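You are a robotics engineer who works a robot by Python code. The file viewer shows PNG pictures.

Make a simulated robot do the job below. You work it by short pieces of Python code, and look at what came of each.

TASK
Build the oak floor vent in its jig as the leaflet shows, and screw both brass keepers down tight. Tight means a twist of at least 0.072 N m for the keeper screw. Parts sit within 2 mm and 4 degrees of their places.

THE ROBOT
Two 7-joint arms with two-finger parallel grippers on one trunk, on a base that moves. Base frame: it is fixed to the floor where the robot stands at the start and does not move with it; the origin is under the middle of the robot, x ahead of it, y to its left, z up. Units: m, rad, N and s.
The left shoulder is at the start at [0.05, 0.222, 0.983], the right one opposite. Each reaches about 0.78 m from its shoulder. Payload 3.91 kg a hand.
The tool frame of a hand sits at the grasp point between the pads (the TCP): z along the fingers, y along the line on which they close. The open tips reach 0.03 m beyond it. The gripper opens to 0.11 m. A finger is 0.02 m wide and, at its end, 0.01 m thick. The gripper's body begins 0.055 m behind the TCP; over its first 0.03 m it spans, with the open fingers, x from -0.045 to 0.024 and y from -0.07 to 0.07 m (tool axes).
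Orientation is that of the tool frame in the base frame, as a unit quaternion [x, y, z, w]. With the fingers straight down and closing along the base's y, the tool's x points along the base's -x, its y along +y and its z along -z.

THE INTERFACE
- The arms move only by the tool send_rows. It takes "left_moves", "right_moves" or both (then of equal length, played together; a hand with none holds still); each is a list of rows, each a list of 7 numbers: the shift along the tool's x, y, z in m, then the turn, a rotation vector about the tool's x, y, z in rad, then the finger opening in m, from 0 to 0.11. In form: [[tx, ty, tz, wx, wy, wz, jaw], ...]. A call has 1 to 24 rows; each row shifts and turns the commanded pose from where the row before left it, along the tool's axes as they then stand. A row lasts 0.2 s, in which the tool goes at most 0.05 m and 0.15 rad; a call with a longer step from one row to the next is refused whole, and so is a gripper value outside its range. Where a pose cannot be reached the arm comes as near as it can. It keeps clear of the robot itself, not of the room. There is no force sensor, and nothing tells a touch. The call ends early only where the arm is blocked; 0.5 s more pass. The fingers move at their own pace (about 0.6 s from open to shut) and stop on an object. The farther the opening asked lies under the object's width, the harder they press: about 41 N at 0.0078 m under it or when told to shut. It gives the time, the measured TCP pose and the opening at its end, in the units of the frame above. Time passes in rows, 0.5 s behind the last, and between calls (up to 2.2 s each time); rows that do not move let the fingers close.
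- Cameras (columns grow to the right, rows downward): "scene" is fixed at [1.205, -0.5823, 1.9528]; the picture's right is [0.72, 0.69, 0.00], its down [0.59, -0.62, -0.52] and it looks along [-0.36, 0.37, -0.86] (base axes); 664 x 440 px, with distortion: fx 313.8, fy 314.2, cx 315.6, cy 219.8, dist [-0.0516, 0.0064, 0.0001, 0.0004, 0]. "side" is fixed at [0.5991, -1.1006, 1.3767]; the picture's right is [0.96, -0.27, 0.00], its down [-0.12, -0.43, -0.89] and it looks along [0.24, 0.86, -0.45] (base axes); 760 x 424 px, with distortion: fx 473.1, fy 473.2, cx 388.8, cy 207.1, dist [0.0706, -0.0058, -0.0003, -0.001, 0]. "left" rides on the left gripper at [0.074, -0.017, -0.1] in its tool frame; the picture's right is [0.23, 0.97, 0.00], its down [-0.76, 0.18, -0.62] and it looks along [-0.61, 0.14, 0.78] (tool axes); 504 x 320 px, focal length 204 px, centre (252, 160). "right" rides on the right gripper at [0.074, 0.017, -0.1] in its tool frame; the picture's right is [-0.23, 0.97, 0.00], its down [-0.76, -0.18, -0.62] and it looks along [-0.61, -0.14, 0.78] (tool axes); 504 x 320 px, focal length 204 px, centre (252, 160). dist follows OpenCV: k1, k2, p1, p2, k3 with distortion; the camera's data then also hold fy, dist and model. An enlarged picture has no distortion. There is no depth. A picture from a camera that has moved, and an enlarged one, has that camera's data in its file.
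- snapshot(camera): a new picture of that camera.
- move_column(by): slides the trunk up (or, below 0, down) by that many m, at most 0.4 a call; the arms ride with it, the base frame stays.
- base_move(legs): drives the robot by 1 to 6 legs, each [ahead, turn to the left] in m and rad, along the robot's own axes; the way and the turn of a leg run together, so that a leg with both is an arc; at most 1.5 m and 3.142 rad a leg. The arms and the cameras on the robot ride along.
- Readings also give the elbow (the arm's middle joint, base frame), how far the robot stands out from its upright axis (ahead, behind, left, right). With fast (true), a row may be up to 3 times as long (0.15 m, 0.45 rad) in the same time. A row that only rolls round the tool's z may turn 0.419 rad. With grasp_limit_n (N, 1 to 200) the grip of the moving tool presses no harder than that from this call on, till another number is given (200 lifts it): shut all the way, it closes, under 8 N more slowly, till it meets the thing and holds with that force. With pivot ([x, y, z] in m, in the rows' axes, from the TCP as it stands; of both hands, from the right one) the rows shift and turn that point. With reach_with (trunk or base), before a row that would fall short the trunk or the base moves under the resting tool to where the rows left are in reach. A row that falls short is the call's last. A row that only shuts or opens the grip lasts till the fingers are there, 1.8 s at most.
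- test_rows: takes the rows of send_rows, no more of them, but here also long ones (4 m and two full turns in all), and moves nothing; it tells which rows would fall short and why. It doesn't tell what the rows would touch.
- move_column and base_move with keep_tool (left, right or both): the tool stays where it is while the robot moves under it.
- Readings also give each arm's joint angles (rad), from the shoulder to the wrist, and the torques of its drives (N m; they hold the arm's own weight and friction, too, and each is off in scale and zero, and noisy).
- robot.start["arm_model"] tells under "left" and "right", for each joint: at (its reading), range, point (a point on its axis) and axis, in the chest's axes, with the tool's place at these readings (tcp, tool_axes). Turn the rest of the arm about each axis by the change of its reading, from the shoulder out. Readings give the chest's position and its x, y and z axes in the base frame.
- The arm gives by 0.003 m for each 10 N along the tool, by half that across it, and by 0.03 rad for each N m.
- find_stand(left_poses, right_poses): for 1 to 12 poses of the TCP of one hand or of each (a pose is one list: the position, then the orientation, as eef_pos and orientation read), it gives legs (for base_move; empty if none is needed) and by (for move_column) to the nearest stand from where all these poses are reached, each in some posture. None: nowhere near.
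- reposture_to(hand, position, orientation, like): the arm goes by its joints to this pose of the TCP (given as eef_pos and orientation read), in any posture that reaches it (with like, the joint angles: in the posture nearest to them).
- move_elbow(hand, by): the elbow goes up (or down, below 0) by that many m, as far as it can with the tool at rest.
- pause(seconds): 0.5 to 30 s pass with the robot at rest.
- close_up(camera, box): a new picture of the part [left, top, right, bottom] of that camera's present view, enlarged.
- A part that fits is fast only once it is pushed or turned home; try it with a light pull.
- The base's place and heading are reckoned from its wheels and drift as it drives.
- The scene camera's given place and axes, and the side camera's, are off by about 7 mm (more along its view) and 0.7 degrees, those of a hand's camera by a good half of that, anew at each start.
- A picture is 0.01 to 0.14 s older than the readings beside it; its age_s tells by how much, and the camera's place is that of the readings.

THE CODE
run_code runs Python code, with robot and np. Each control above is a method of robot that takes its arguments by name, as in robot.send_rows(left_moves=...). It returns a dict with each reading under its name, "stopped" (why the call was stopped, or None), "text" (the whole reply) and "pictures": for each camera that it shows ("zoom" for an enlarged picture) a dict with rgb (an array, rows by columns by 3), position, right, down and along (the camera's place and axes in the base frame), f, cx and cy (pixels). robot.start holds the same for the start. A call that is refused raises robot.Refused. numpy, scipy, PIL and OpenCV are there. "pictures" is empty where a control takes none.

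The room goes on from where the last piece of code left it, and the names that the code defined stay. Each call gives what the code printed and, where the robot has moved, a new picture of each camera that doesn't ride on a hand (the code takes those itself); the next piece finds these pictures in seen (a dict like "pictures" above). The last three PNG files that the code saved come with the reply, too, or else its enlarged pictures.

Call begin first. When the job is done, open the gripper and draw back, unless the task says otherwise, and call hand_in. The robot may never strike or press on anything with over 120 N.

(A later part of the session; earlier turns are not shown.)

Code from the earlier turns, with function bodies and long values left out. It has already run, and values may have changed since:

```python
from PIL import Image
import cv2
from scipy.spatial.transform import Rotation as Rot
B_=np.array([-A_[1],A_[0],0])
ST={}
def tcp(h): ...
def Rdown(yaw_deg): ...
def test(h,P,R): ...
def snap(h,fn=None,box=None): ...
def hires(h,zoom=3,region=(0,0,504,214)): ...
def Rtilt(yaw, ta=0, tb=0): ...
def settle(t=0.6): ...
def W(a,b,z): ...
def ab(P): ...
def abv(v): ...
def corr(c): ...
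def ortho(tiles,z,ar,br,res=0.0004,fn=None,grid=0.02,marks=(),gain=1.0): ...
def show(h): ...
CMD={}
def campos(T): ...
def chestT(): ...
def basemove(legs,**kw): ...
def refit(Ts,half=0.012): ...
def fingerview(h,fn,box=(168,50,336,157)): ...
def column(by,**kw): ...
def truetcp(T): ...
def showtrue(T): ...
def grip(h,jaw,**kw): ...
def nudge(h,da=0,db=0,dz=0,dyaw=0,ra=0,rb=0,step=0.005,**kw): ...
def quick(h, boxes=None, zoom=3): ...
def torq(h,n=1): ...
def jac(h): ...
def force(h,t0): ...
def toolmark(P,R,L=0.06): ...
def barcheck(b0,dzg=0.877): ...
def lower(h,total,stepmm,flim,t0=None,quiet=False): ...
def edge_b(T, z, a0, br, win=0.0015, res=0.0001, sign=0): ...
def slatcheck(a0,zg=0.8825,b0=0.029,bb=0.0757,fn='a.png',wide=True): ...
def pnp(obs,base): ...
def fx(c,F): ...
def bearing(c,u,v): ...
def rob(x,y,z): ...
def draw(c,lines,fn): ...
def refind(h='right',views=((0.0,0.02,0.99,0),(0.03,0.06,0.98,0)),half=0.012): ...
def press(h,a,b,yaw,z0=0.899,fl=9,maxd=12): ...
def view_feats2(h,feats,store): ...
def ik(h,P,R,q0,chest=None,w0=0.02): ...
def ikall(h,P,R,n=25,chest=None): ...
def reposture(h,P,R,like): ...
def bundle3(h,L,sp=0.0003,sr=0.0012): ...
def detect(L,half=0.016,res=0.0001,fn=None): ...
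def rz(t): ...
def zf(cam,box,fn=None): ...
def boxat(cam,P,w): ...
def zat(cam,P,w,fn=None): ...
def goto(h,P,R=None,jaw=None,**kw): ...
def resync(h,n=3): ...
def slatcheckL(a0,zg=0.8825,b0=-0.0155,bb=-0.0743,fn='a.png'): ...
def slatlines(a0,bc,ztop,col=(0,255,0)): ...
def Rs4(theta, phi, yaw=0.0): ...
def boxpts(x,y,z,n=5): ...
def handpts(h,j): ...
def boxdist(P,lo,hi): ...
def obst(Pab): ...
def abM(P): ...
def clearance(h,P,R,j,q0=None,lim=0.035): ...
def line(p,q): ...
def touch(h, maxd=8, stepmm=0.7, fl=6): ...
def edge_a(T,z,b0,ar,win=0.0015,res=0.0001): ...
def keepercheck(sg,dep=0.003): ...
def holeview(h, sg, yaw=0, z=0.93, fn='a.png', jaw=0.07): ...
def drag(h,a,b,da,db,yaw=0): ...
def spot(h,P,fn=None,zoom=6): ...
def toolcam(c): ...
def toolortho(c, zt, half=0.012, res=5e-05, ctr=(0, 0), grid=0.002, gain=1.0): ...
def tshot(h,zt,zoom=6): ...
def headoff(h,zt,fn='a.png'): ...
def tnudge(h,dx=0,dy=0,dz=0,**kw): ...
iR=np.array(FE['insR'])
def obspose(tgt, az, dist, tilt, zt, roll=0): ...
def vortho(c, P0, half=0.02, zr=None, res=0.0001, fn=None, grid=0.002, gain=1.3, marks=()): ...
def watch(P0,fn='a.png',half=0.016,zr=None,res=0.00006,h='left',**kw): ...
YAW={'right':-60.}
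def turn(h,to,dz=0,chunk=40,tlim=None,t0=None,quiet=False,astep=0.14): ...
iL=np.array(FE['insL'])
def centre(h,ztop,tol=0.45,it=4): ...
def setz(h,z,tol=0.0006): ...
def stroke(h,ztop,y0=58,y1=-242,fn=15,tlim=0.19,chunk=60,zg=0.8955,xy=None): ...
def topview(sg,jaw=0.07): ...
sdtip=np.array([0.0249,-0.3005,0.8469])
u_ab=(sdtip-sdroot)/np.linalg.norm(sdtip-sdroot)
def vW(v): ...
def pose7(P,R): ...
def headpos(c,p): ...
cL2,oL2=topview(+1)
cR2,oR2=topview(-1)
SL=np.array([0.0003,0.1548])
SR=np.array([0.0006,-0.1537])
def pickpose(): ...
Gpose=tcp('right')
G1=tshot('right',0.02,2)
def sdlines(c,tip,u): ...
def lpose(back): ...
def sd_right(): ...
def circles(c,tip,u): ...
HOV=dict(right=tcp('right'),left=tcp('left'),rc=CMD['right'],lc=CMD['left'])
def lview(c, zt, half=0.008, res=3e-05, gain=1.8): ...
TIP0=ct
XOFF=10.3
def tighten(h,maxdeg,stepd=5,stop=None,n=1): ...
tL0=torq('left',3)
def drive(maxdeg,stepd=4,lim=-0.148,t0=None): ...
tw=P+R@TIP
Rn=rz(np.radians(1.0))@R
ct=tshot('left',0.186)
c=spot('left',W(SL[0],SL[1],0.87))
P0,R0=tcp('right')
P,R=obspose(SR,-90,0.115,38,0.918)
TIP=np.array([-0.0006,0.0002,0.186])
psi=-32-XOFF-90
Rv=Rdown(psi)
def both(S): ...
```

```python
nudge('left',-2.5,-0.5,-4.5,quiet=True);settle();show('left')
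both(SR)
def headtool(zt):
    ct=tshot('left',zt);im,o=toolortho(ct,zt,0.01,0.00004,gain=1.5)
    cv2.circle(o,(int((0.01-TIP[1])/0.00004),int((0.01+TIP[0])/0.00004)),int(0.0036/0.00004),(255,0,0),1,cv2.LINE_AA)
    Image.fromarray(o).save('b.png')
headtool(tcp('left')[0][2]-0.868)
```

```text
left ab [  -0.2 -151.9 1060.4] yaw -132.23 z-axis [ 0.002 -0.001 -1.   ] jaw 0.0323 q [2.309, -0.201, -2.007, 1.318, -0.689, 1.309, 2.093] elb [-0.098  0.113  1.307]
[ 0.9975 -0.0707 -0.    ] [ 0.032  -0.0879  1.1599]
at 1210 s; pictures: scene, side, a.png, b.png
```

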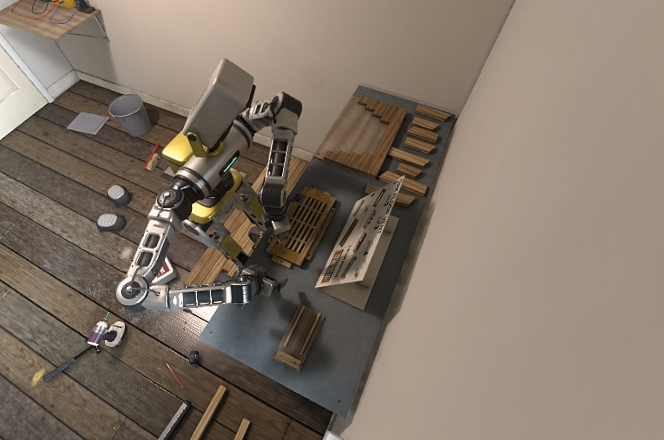

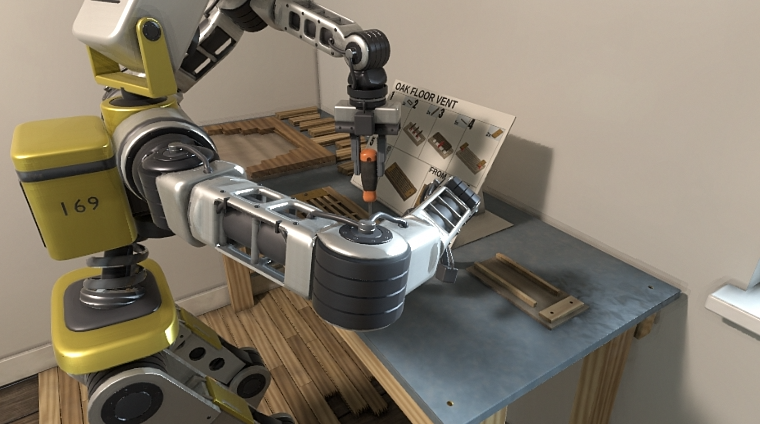

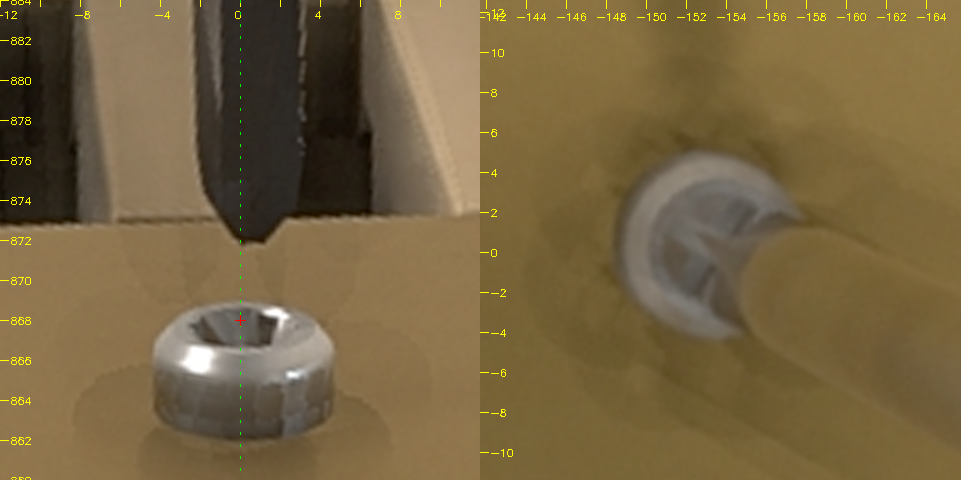

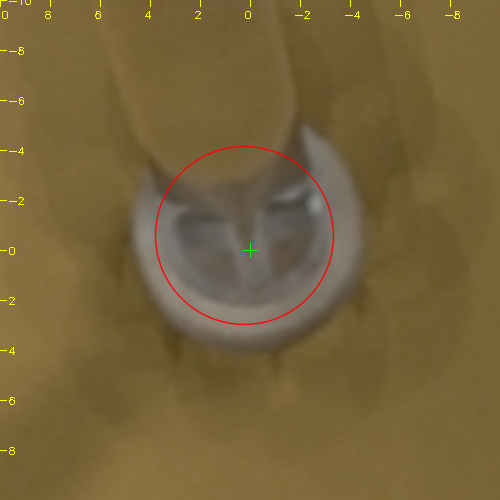

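```python
nudge('left',-0.3,-0.1,-0.5,quiet=True);tL0=torq('left',3)
ok=lower('left',11,0.8,7,t0=tL0);print(ok);both(SR)
```

```text
cmd z 1054.2 meas [  -1.2 -151.8 1056.9] F [ 0.2 -0.2 -1.2]
cmd z 1053.4 meas [  -1.2 -151.8 1056.7] F [ 0.7 -0.4 -1.6]
cmd z 1052.6 meas [  -0.7 -152.7 1055.9] F [ 0.5 -0.5 -0.4]
cmd z 1051.8 meas [   0.4 -152.8 1055.2] F [ 0.4 -0.1 -1.4]
cmd z 1051.0 meas [   0.4 -152.7 1055.1] F [ 0.2  0.4 -0.2]
cmd z 1050.2 meas [   0.4 -152.8 1055.1] F [ 0.2 -0.1 -1.2]
cmd z 1049.4 meas [   0.6 -153.4 1052.8] F [-0.2  0.1 -0.9]
cmd z 1048.6 meas [   0.6 -153.3 1052.6] F [ 0.  -0.1 -1.7]
cmd z 1047.8 meas [   0.2 -152.1 1052.1] F [ 0.1 -0.3 -1.5]
cmd z 1047.0 meas [  -1.  -151.8 1051.2] F [ 0.2 -0.4 -4.4]
cmd z 1046.2 meas [  -0.9 -151.9 1051.2] F [-1.1  0.7 -4. ]
cmd z 1045.4 meas [  -0.8 -151.9 1051.2] F [ 0.4 -0.8 -7.8]
False
[ 0.9974 -0.0715 -0.    ] [ 0.0305 -0.0875  1.151 ]
at 1217 s; pictures: scene, side, a.png
```

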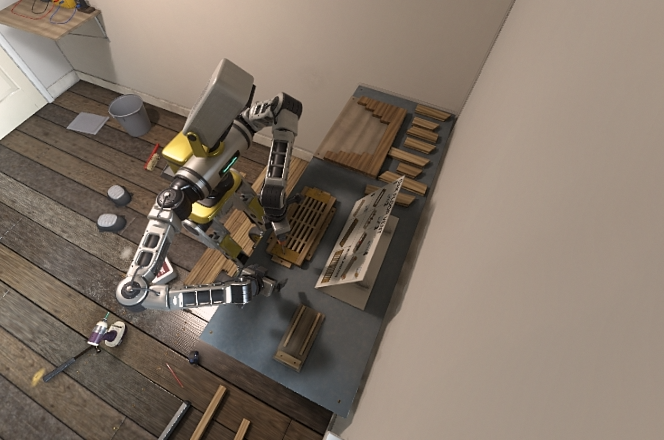

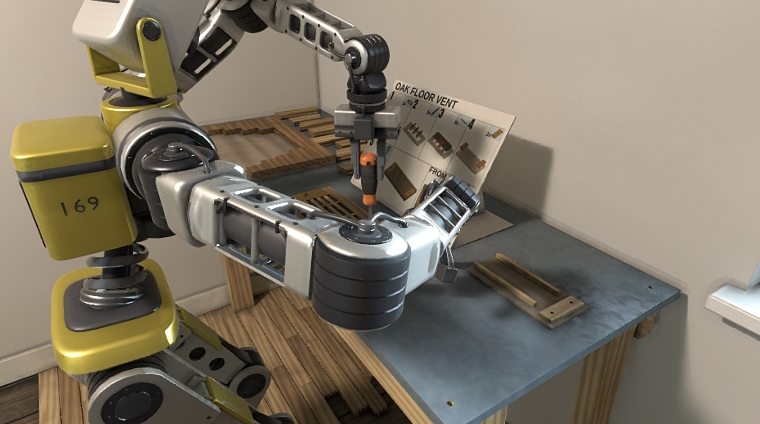

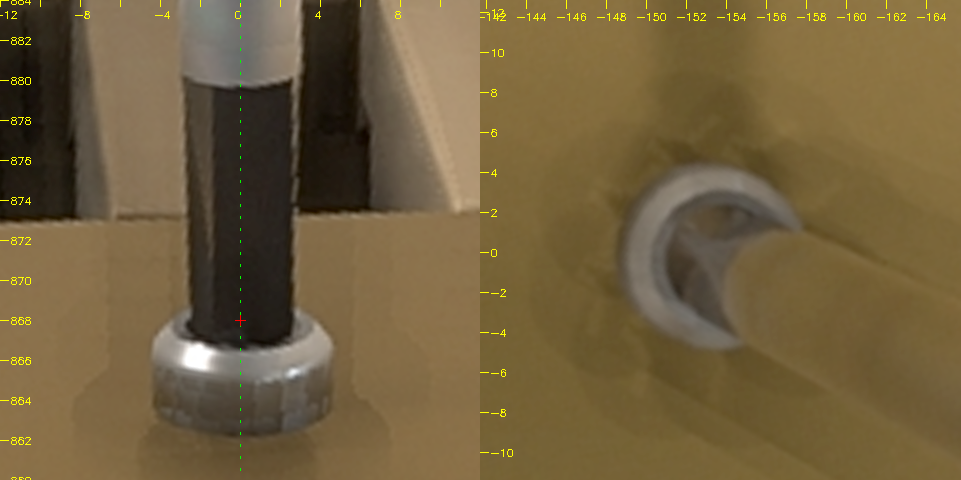

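```python
nudge('left',dz=-2.0,step=0.002,quiet=True);print(force('left',tL0))
D3=drive(88,4,lim=-0.15,t0=tL0);both(SR);print(YAW)
```

```text
[  0.3  -1.5 -12.2]
turned 4 tq -0.030 q7 2.037 z 1051.2 jaw 0.0323 [ -0.5   0.5 -13.2]
turned 8 tq -0.030 q7 1.979 z 1051.2 jaw 0.0323 [ -0.9   0.7 -11. ]
turned 12 tq -0.040 q7 1.915 z 1051.2 jaw 0.0323 [ -1.4   0.7 -10.6]
turned 16 tq -0.040 q7 1.855 z 1051.2 jaw 0.0323 [ -1.5   0.9 -12. ]
turned 20 tq -0.080 q7 1.792 z 1051.2 jaw 0.0323 [ -1.3  -0.5 -10.1]
turned 24 tq -0.080 q7 1.731 z 1051.2 jaw 0.0323 [ -2.    0.9 -10.4]
turned 28 tq -0.070 q7 1.669 z 1051.2 jaw 0.0323 [ -2.    0.1 -12.3]
turned 32 tq -0.090 q7 1.611 z 1051.2 jaw 0.0323 [ -2.1   0.9 -11.9]
turned 36 tq -0.070 q7 1.543 z 1051.2 jaw 0.0323 [ -2.7   0.8 -12.2]
turned 40 tq -0.090 q7 1.482 z 1051.2 jaw 0.0323 [-3.7  1.2 -9. ]
turned 44 tq -0.100 q7 1.417 z 1051.8 jaw 0.0323 [ -2.1  -1.2 -12.4]
turned 48 tq -0.090 q7 1.358 z 1051.2 jaw 0.0323 [ -2.6  -1.5 -10.3]
turned 52 tq -0.120 q7 1.293 z 1051.2 jaw 0.0323 [-3.6  0.3 -9.8]
turned 56 tq -0.060 q7 1.229 z 1051.1 jaw 0.0323 [-4.7  1.8 -9.9]
turned 60 tq -0.120 q7 1.169 z 1051.1 jaw 0.0323 [ -3.2  -0.7 -10. ]
turned 64 tq -0.110 q7 1.100 z 1051.1 jaw 0.0323 [-2.6 -1.3 -9.6]
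turned 68 tq -0.140 q7 1.033 z 1051.1 jaw 0.0323 [ -3.7  -0.3 -11.6]
turned 72 tq -0.130 q7 0.979 z 1051.9 jaw 0.0323 [ -4.4   1.  -11.2]
turned 76 tq -0.160 q7 0.916 z 1051.9 jaw 0.0323 [ -4.8  -0.1 -11.2]
[ 0.9974 -0.0726 -0.    ] [ 0.0687 -0.1661  1.1527]
{'right': 0, 'left': -208.3}
at 1234 s; pictures: scene, side, a.png
```

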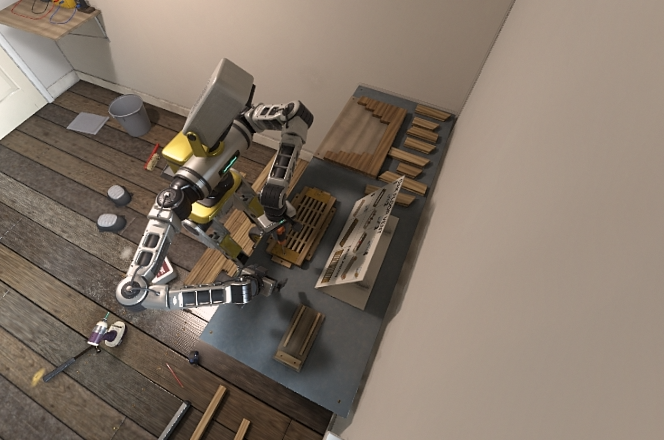

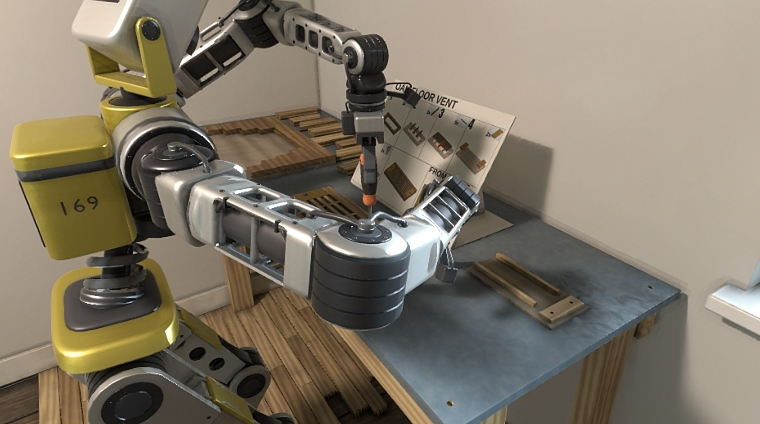

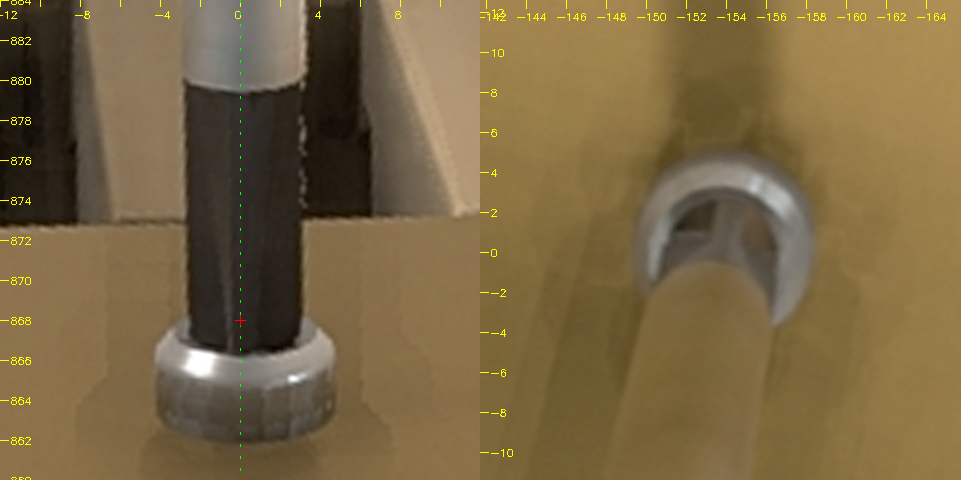

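```python
D4=drive(8,4,lim=-0.2,t0=tL0)
P,R=CMD['left'];tw=P+R@TIP;Rn=rz(np.radians(1.0))@R
goto('left',tw-Rn@TIP,Rn,check=False,quiet=True);YAW['left']+=1
nudge('left',dz=5,step=0.002,quiet=True);print(force('left',tL0))
nudge('left',dz=8,step=0.003,quiet=True);print(force('left',tL0))
both(SR)
nudge('left',dz=35,step=0.015,quiet=True);CMD.pop('left');show('left')
print('free baseline again');b=tighten('left',24,4)
ct=tshot('left',0.186)
Image.fromarray(np.hstack([toolortho(x,0.186,0.012,0.00005,gain=1.5)[1] for x in(TIP0,ct)])).save('c.png')
```

```text
turned 4 tq -0.150 q7 0.848 z 1052.7 jaw 0.0323 [ -4.6  -0.3 -10.3]
turned 8 tq -0.160 q7 0.784 z 1052.7 jaw 0.0323 [-4.2 -1.1 -8.9]
[-5.2  2.1  4.1]
[-2.9 -0.8  0.7]
[ 0.9975 -0.0707 -0.    ] [ 0.0676 -0.1746  1.1592]
left ab [  -0.5 -152.6 1092.8] yaw 145.24 z-axis [ 0.004 -0.006 -1.   ] jaw 0.0323 q [2.175, -0.143, -1.749, 1.26, -0.923, 1.522, 0.756] elb [-0.073  0.127  1.284]
free baseline again
Traceback (most recent call last):
  File "code178", line 8, in <module>
    print('free baseline again');b=tighten('left',24,4)
                                   ~~~~~~~^^^^^^^^^^^^^
  File "code169", line 7, in tighten
    turn(h,YAW[h]-stepd,0,quiet=True,astep=0.03);t1=ST[h+'_joint torques'][6];t=torq(h,n)[6]
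    ~~~~^^^^^^^^^^^^^^^^^^^^^^^^^^^^^^^^^^^^^^^^
  File "code123", line 3, in turn
    y0=YAW[h];n=max(1,int(np.ceil(abs(to-y0)/chunk)));P0=CMD[h][0].copy();out=[]
                                                         ~~~^^^
KeyError: 'left'
at 1240 s; pictures: scene, side, a.png
```

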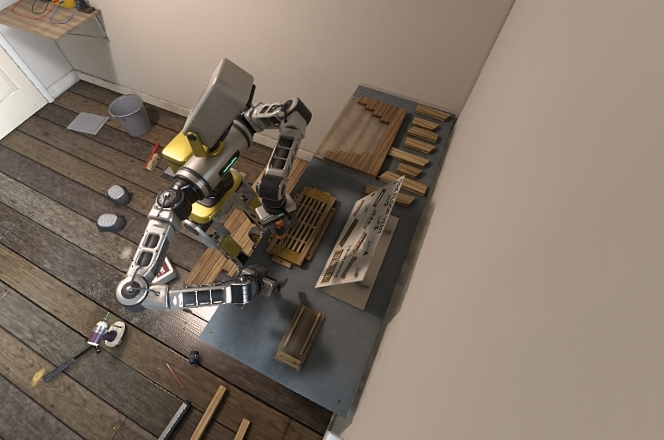

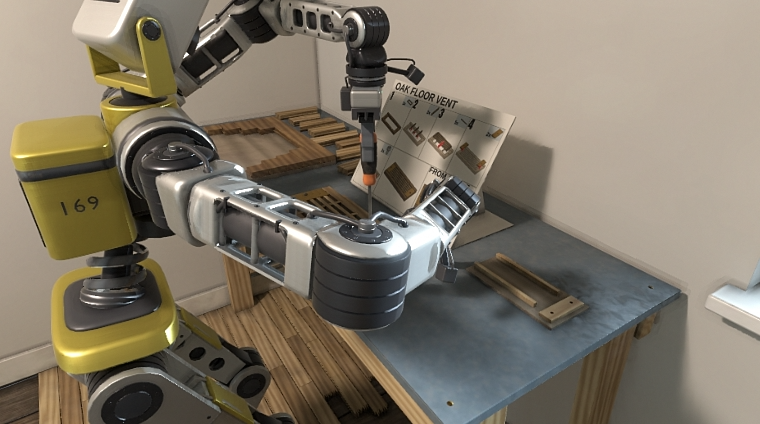

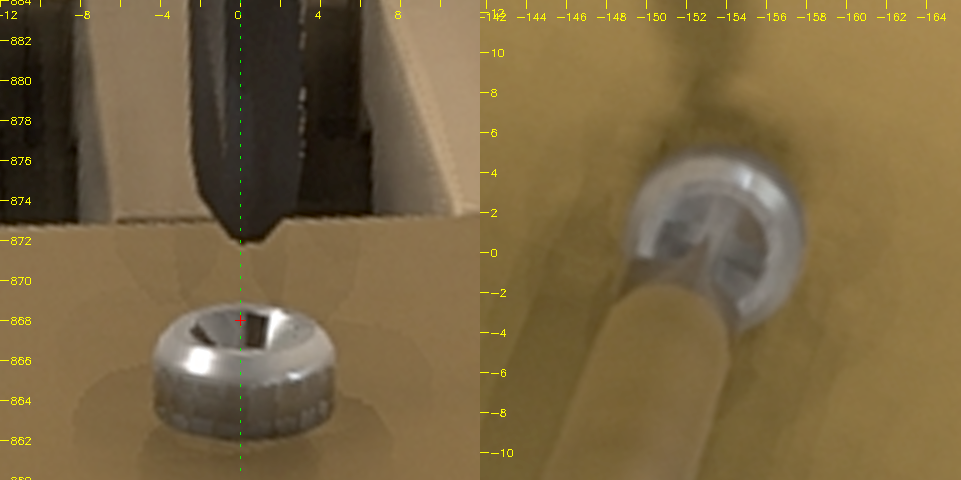

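```python
nudge('left',dz=15,step=0.015,quiet=True)
print('free baseline again');b=tighten('left',28,4)
ct=tshot('left',0.186)
Image.fromarray(np.hstack([toolortho(x,0.186,0.012,0.00005,gain=1.5)[1] for x in(TIP0,ct)])).save('c.png')
goto('left',W(0,0.0,1.11),Rdown(-165),step=0.03,quiet=True)
goto('left',W(0,0.14,1.11),Rdown(-90),step=0.03,quiet=True);show('left')
goto('left',HOV['lc'][0],HOV['lc'][1],step=0.025,astep=0.1,quiet=True);settle();show('left')
print((abv(tcp('left')[0]-HOV['left'][0])*1000).round(1),np.degrees(Rot.from_matrix(HOV['left'][1].T@tcp('left')[1]).as_rotvec()).round(2))
P0,R0=tcp('right');goto('right',P0+np.array([0,0,0.06])-0.03*B_,R0,quiet=True)
goto('right',W(-0.02,-0.32,1.05),Rdown(-265),quiet=True)
goto('right',W(-0.02,-0.30,1.065),Rdown(-190),quiet=True)
goto('right',W(-0.02,-0.20,1.07),Rdown(-100),jaw=0.06,quiet=True)
goto('right',HOV['rc'][0]+np.array([0,0,0.048]),HOV['rc'][1],quiet=True);settle();show('right')
PL,RL=tcp('left');tip=PL+RL@TIP;u=RL[:,2]
c=corr(snap('right',box=[130,0,400,171]));draw(c,sdlines(c,tip,u),'a.png')
```

```text
free baseline again
turned 4 tq 0.000 mean 0.000 q7 0.681 z 1110.1 jaw 0.0323
turned 8 tq -0.030 mean -0.030 q7 0.613 z 1110.2 jaw 0.0323
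turned 12 tq -0.030 mean -0.030 q7 0.538 z 1109.7 jaw 0.0323
turned 16 tq -0.020 mean -0.020 q7 0.478 z 1110.9 jaw 0.0323
turned 20 tq -0.030 mean -0.030 q7 0.412 z 1110.3 jaw 0.0323
turned 24 tq -0.040 mean -0.040 q7 0.346 z 1109.8 jaw 0.0323
turned 28 tq -0.010 mean -0.010 q7 0.279 z 1109.1 jaw 0.0323
left ab [  -0.6  140.5 1112.2] yaw -89.76 z-axis [-0.004 -0.001 -1.   ] jaw 0.0323 q [2.564, 0.703, -2.168, 1.92, -0.857, 1.484, 2.559] elb [-0.174  0.372  1.315]
left ab [-19.    3.  998.6] yaw 162.26 z-axis [-0. -1.  0.] jaw 0.0323 q [1.115, 1.051, -1.491, 2.119, -0.063, 0.476, 1.241] elb [-0.161  0.442  1.051]
[ 0.5 -1.7  0.8] [-0.   -0.13  0.1 ]
right ab [ -19.2  -57.1 1066.8] yaw -90.33 z-axis [-0.002 -0.001 -1.   ] jaw 0.0594 q [1.848, 0.349, -1.419, 1.833, -1.25, 1.735, -0.065] elb [-0.059 -0.339  1.205]
at 1267 s; pictures: scene, side, c.png, a.png
```

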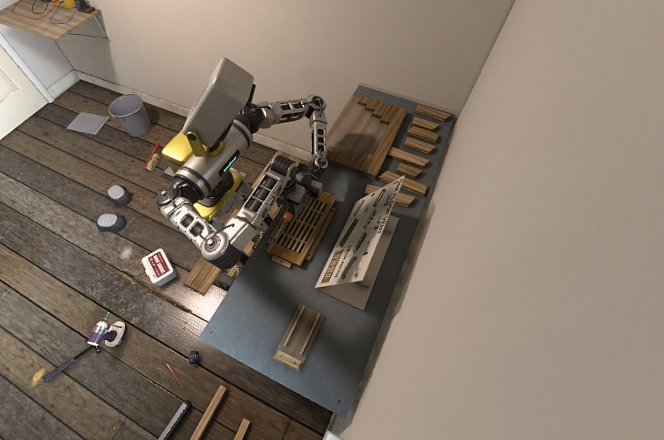

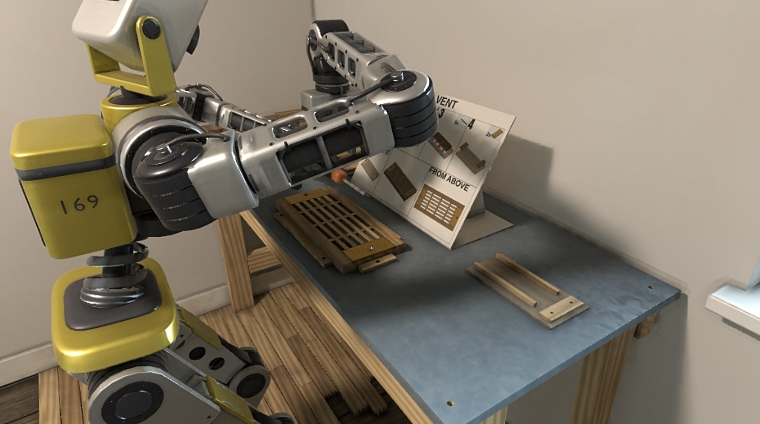

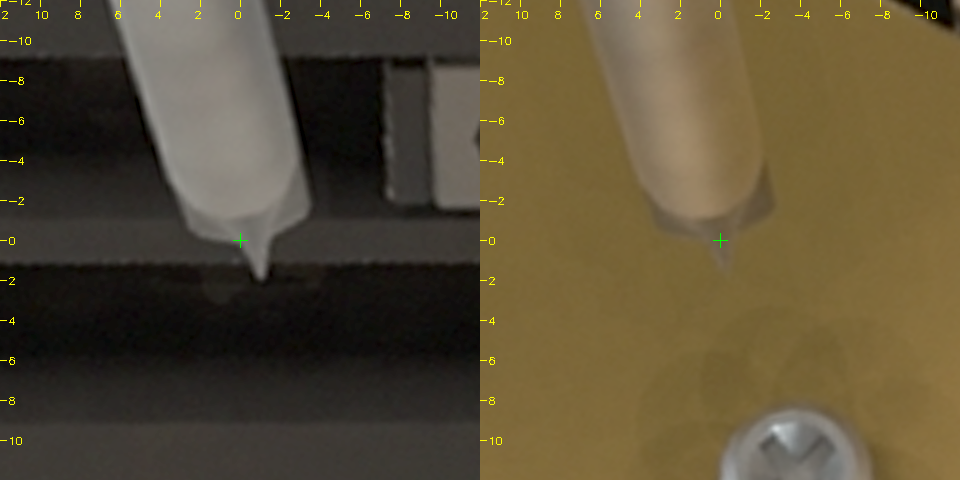

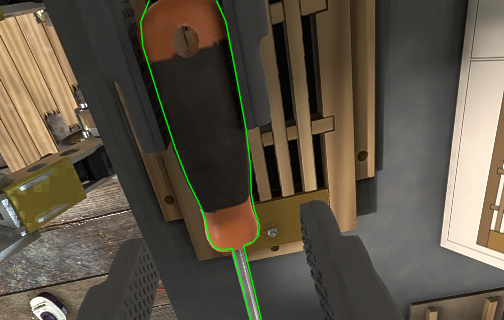

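```python
d=0.5*(tcp('left')[0]+CMD['left'][0])-HOV['left'][0]
Pt=HOV['right'][0]+d;Rt=HOV['rc'][1]
resync('right',2)
goto('right',Pt+np.array([0,0,0.012]),Rt,jaw=0.045,step=0.012,quiet=True)
goto('right',Pt,Rt,step=0.005,check=False,quiet=True);settle()
e=Pt-tcp('right')[0];print((abv(e)*1000).round(1))
if np.abs(e).max()>0.0009:
    goto('right',CMD['right'][0]+e*0.8,Rt,check=False,quiet=True);settle();print((abv(Pt-tcp('right')[0])*1000).round(1))
grip('right',0.0,grasp_limit_n=10);settle();grip('right',0.0,grasp_limit_n=200);settle()
G2=tshot('right',0.02,2)
assert 0.024<ST['right_grip_width']<0.029
grip('left',0.06);settle()
nudge('left',db=70,step=0.015,quiet=True);nudge('left',db=60,step=0.03,quiet=True);settle()
G3=tshot('right',0.02,2)
Image.fromarray(np.vstack([np.hstack([G1['rgb'],G2['rgb']]),np.hstack([G3['rgb'],(0.5*G1['rgb']+0.5*G3['rgb']).astype(np.uint8)])])).save('a.png');show('right')
```

```text
resync [ 1.   1.8 -0.8]
[ 1.  -0.1  0.5]
[0.6 2.  0.2]
jaw 0.0269
jaw 0.0263
jaw 0.0602
right ab [ -18.3  -63.8 1018.5] yaw -89.76 z-axis [-0.007 -0.    -1.   ] jaw 0.0263 q [1.775, 0.38, -1.47, 1.894, -1.328, 1.677, -0.066] elb [-0.056 -0.348  1.176]
at 1278 s; pictures: scene, side, a.png
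```

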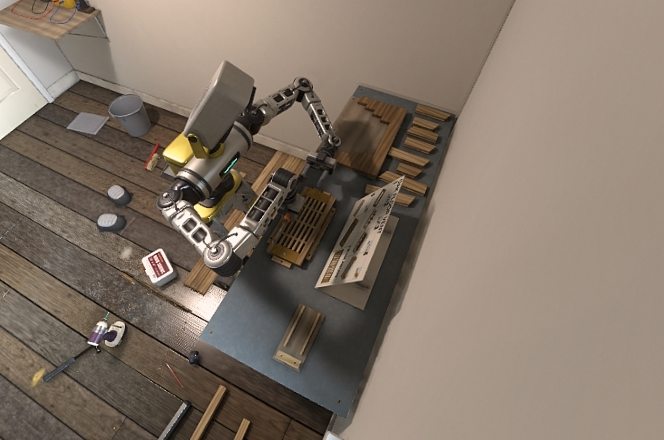

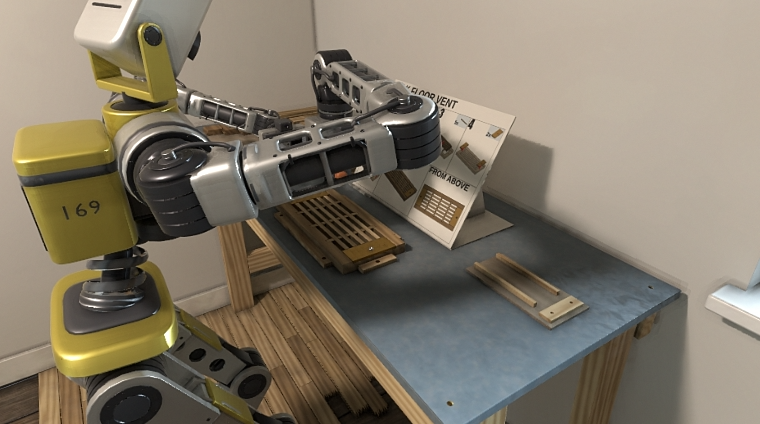

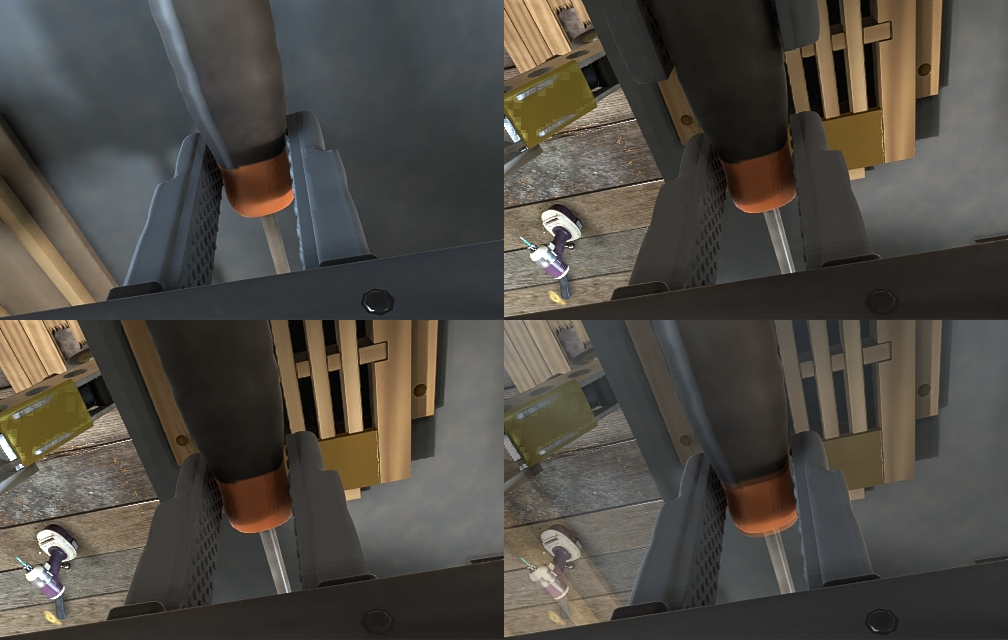

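```python
goto('left',W(-0.08,0.36,1.05),Rtilt(-90,0,-20),jaw=0.11,quiet=True);show('left')
goto('right',W(-0.02,-0.2,1.02),Rdown(-140),step=0.025,astep=0.1,quiet=True)
goto('right',W(0.0,-0.36,1.0),Rdown(-200),step=0.025,astep=0.1,quiet=True)
Pp,Rp=Gpose;Pp=Pp-Rp[:,0]*0.0015
goto('right',Pp+np.array([0,0,0.04]),Rp,step=0.025,astep=0.1,quiet=True);show('right')
goto('right',Pp+np.array([0,0,0.006]),Rp,step=0.01,quiet=True);settle();show('right')
ok=lower('right',9,0.8,3.5);print(ok,ab(Gpose[0]))
c=zat('side',(0.018,-0.405,0.865),150,'b.png')
```

```text
left ab [ -79.2  359.2 1054.2] yaw -89.77 z-axis [ 0.005 -0.343 -0.939] jaw 0.11 q [1.344, 1.752, -0.955, 2.002, -1.023, 1.777, 1.991] elb [-0.343  0.493  1.134]
right ab [  18.8 -421.2  914.7] yaw 86.58 z-axis [-0.011 -0.061 -0.998] jaw 0.0263 q [1.658, 1.306, -1.709, 1.847, -1.611, 1.552, 2.145] elb [-0.241 -0.535  1.123]
right ab [  17.  -420.8  882.1] yaw 86.58 z-axis [-0.01  -0.06  -0.998] jaw 0.0263 q [1.587, 1.3, -1.735, 1.838, -1.655, 1.464, 2.149] elb [-0.239 -0.532  1.115]
cmd z 878.8 meas [  16.9 -421.5  879.9] F [ 0.6  0.1 -0.2]
cmd z 878.0 meas [  16.9 -421.5  879.7] F [ 0.4 -0.2 -0.5]
cmd z 877.2 meas [  17.3 -421.4  879.5] F [ 0.5  0.3 -0.3]
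cmd z 876.4 meas [  19.6 -420.5  877.4] F [ 0.2 -0.1 -0. ]
cmd z 875.6 meas [  18.5 -421.4  877.3] F [0.1 0.1 0.2]
cmd z 874.8 meas [  18.5 -422.3  875.4] F [ 0.4  0.3 -0.1]
cmd z 874.0 meas [  16.9 -421.2  875.1] F [-1.7 -0.5  1.4]
cmd z 873.2 meas [  16.8 -421.3  874.9] F [ 0.3  0.1 -0.3]
cmd z 872.4 meas [  17.7 -422.6  873.1] F [-0.8  0.3  0.5]
cmd z 871.6 meas [  17.6 -422.5  872.9] F [-1.2 -0.2  1.6]
cmd z 871.1 meas [  18.3 -421.9  872.9] F [ 0.4  0.1 -1.5]
True [ 0.0189 -0.4201  0.8742]
at 1296 s; pictures: scene, side, b.png
```

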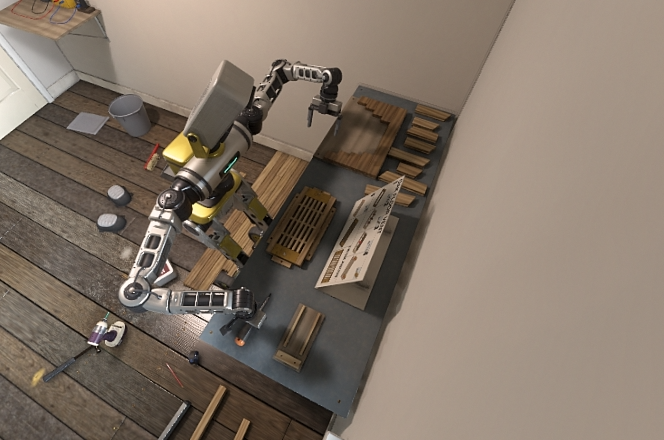

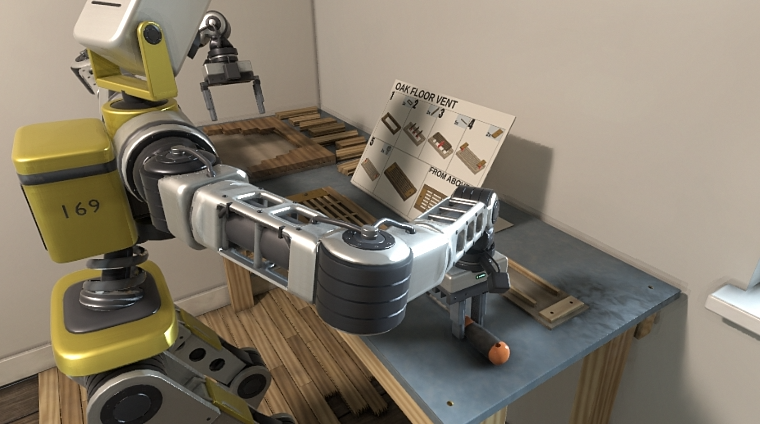

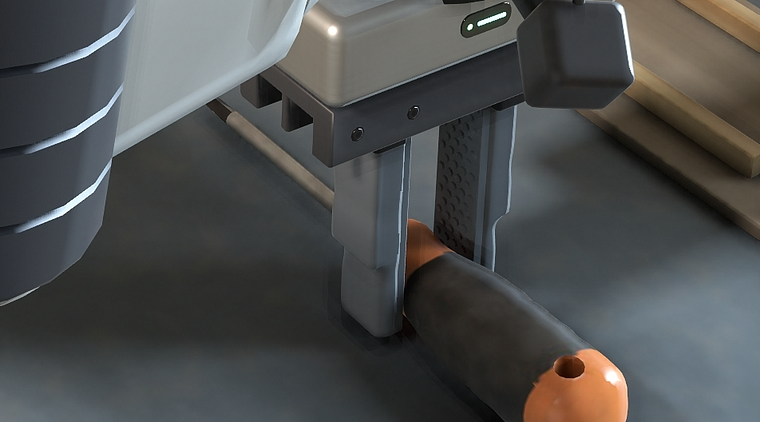

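```python
t0=torq('right',2)
for i in range(3):
    nudge('right',dz=-0.6,quiet=True);F=force('right',t0);print((ab(tcp('right')[0])*1000).round(1),F)
    if -F[2]>2:break
nudge('right',dz=0.6,quiet=True)
grip('right',0.031);settle();grip('right',0.05);settle()
nudge('right',dz=50,step=0.015,quiet=True);CMD.pop('right');settle(1.5)
T=hires('right')
ortho(T,0.855,(-0.02,0.06),(-0.53,-0.28),0.0002,'a.png',grid=0.01,gain=1.3,marks=[np.array([sdtip[:2],(sdtip-u_ab*0.207)[:2]])]);
```

```text
[  18.3 -421.9  872.9] [-0.9 -0.2  0.8]
[  18.3 -421.9  872.9] [ 0.7  0.  -2.3]
jaw 0.0315
jaw 0.0503
at 1303 s; pictures: scene, side, a.png
```

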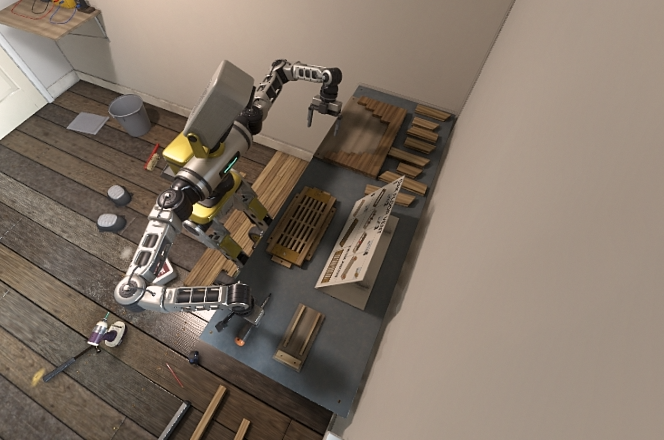

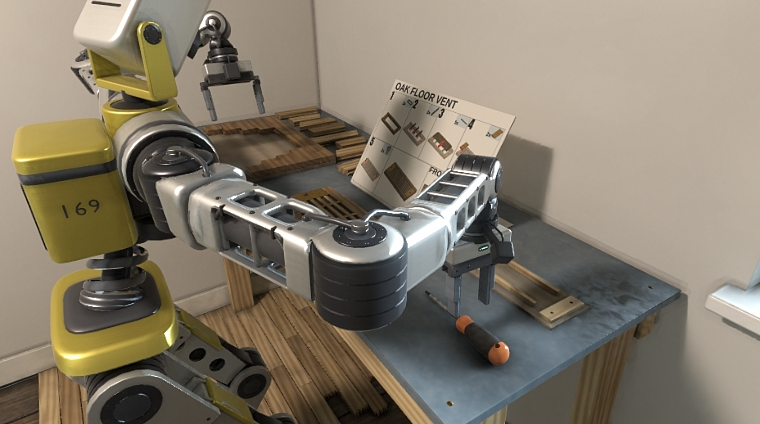

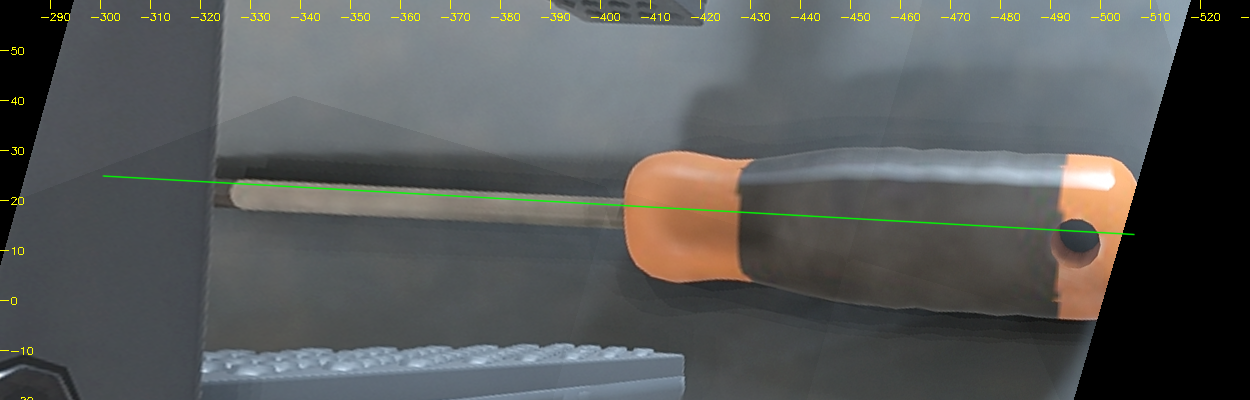

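```python
goto('right',W(0.02,-0.36,0.96),Rdown(-180),jaw=0.11,quiet=True)
goto('right',W(0.04,-0.25,0.96),Rdown(-90),quiet=True)
goto('right',W(0.05,-0.2,0.96),Rdown(0),quiet=True)
cR3,oR3=topview(-1,jaw=0.11);cL3,oL3=topview(+1,jaw=0.11)
Image.fromarray(np.vstack([np.hstack([oL2,oR2]),np.hstack([oL3,oR3])])).save('a.png')
print(headpos(cL3,iL),headpos(cR3,iR))
Tall=[]
for b in(0.085,-0.11):
    goto('right',W(0.07,b,0.99),Rtilt(0,12,0),quiet=True);settle();Tall.append(hires('right',3,(0,0,504,160)));print(campos(Tall[-1]))
oa=ortho(Tall[0],0.864,(-0.1,0.1),(0.0,0.2),0.0003,'ret',grid=0.02,gain=1.3);ob=ortho(Tall[1],0.864,(-0.1,0.1),(-0.2,0.0),0.0003,'ret',grid=0.02,gain=1.3)
Image.fromarray(np.hstack([oa,ob])).save('b.png')
```

```text
(array([0.0005, 0.1542]), 0.07894355803728104) (array([ 0.0012, -0.1534]), 0.07632466405630112)
[-0.0259  0.1046  1.0769]
[-0.0227 -0.0904  1.0768]
at 1319 s; pictures: scene, side, a.png, b.png
```

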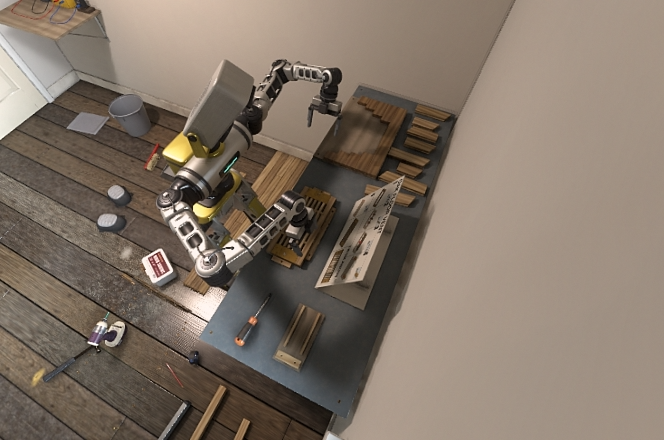

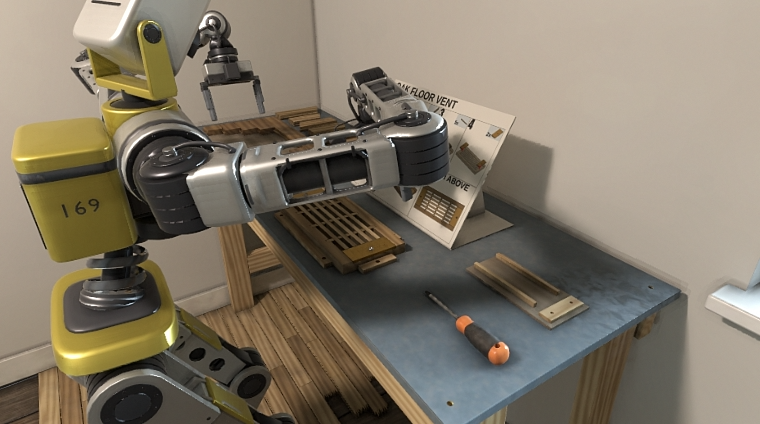

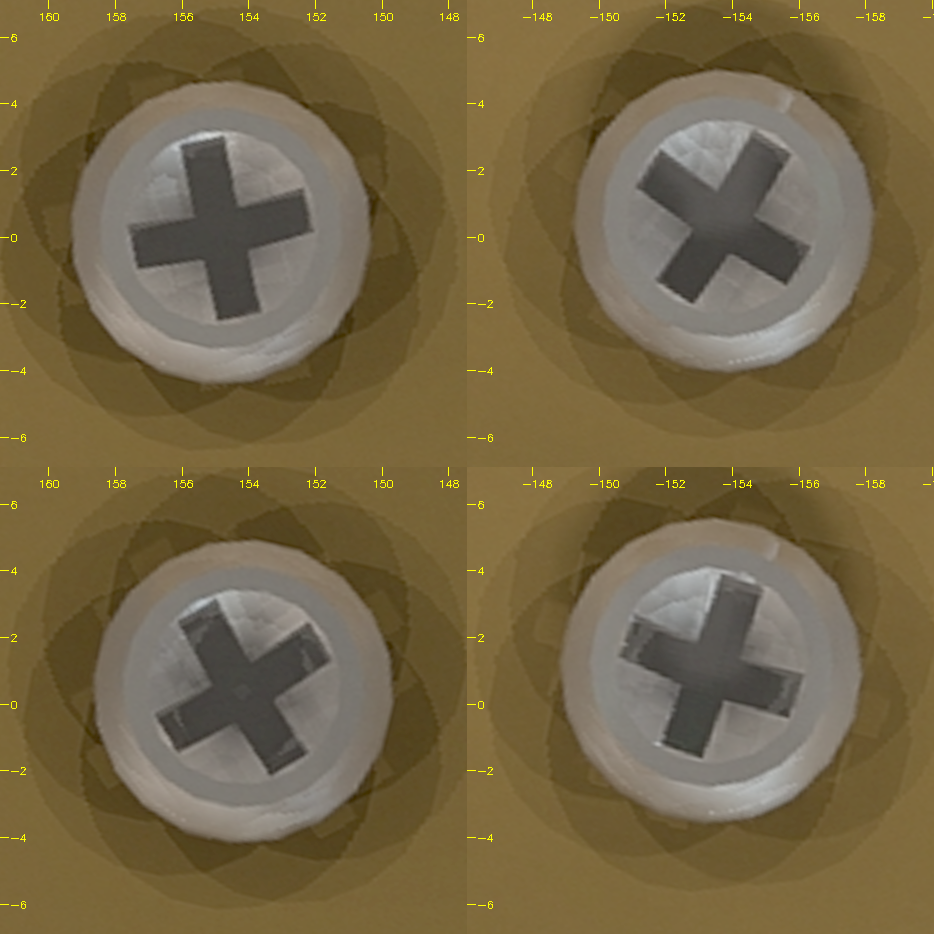

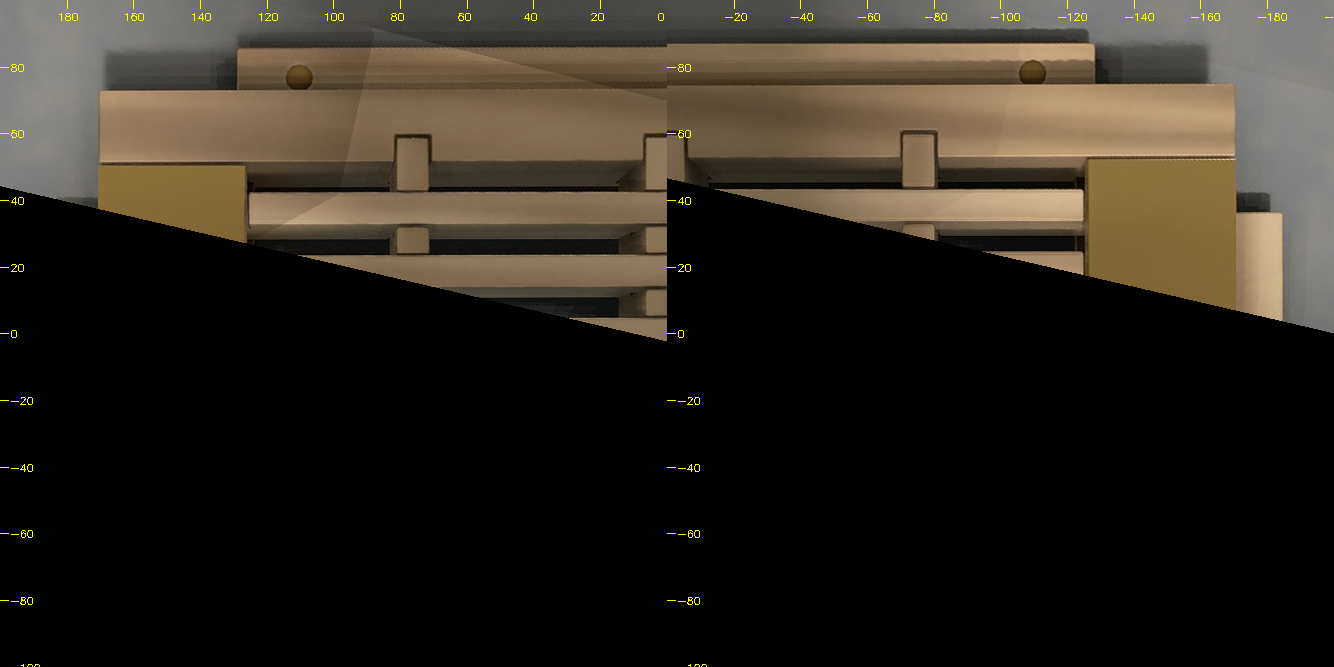

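```python
Tall=[]
for b in(-0.11,0.085):
    goto('right',W(0.045,b,0.975),Rtilt(0,-12,0),quiet=True);settle();Tall.append(hires('right',3,(0,0,504,160)));print(campos(Tall[-1]))
oa=ortho(Tall[1],0.864,(-0.1,0.1),(0.0,0.2),0.0003,'ret',grid=0.02,gain=1.3);ob=ortho(Tall[0],0.864,(-0.1,0.1),(-0.2,0.0),0.0003,'ret',grid=0.02,gain=1.3)
Image.fromarray(np.hstack([oa,ob])).save('a.png')
goto('right',W(-0.0,-0.33,1.0),Rdown(-20),quiet=True)
c=zat('scene',(0,0,0.86),140,'b.png')
P,R=obspose(SL,90,0.13,40,0.925);clearance('left',P,R,0.11)
goto('left',P+np.array([0,0,0.05]),R,quiet=True);goto('left',P,R,step=0.02,quiet=True);settle()
c=spot('left',W(0,0.08,0.864),zoom=2.6);Image.fromarray(cv2.resize((255*(c['rgb'][::-1,::-1]/255.)**0.7).astype(np.uint8),None,fx=2,fy=2,interpolation=cv2.INTER_CUBIC)).save('c.png')
```

```text
[-0.0064 -0.0891  1.0928]
[-0.0064  0.1062  1.0931]
[  0. 285. 925.] [ 1.09  1.51 -1.22  1.86 -0.95  1.24  1.79] e 0.0000 elb [-0.27  0.49  1.1 ] {}
at 1329 s; pictures: scene, side, a.png, b.png, c.png
```

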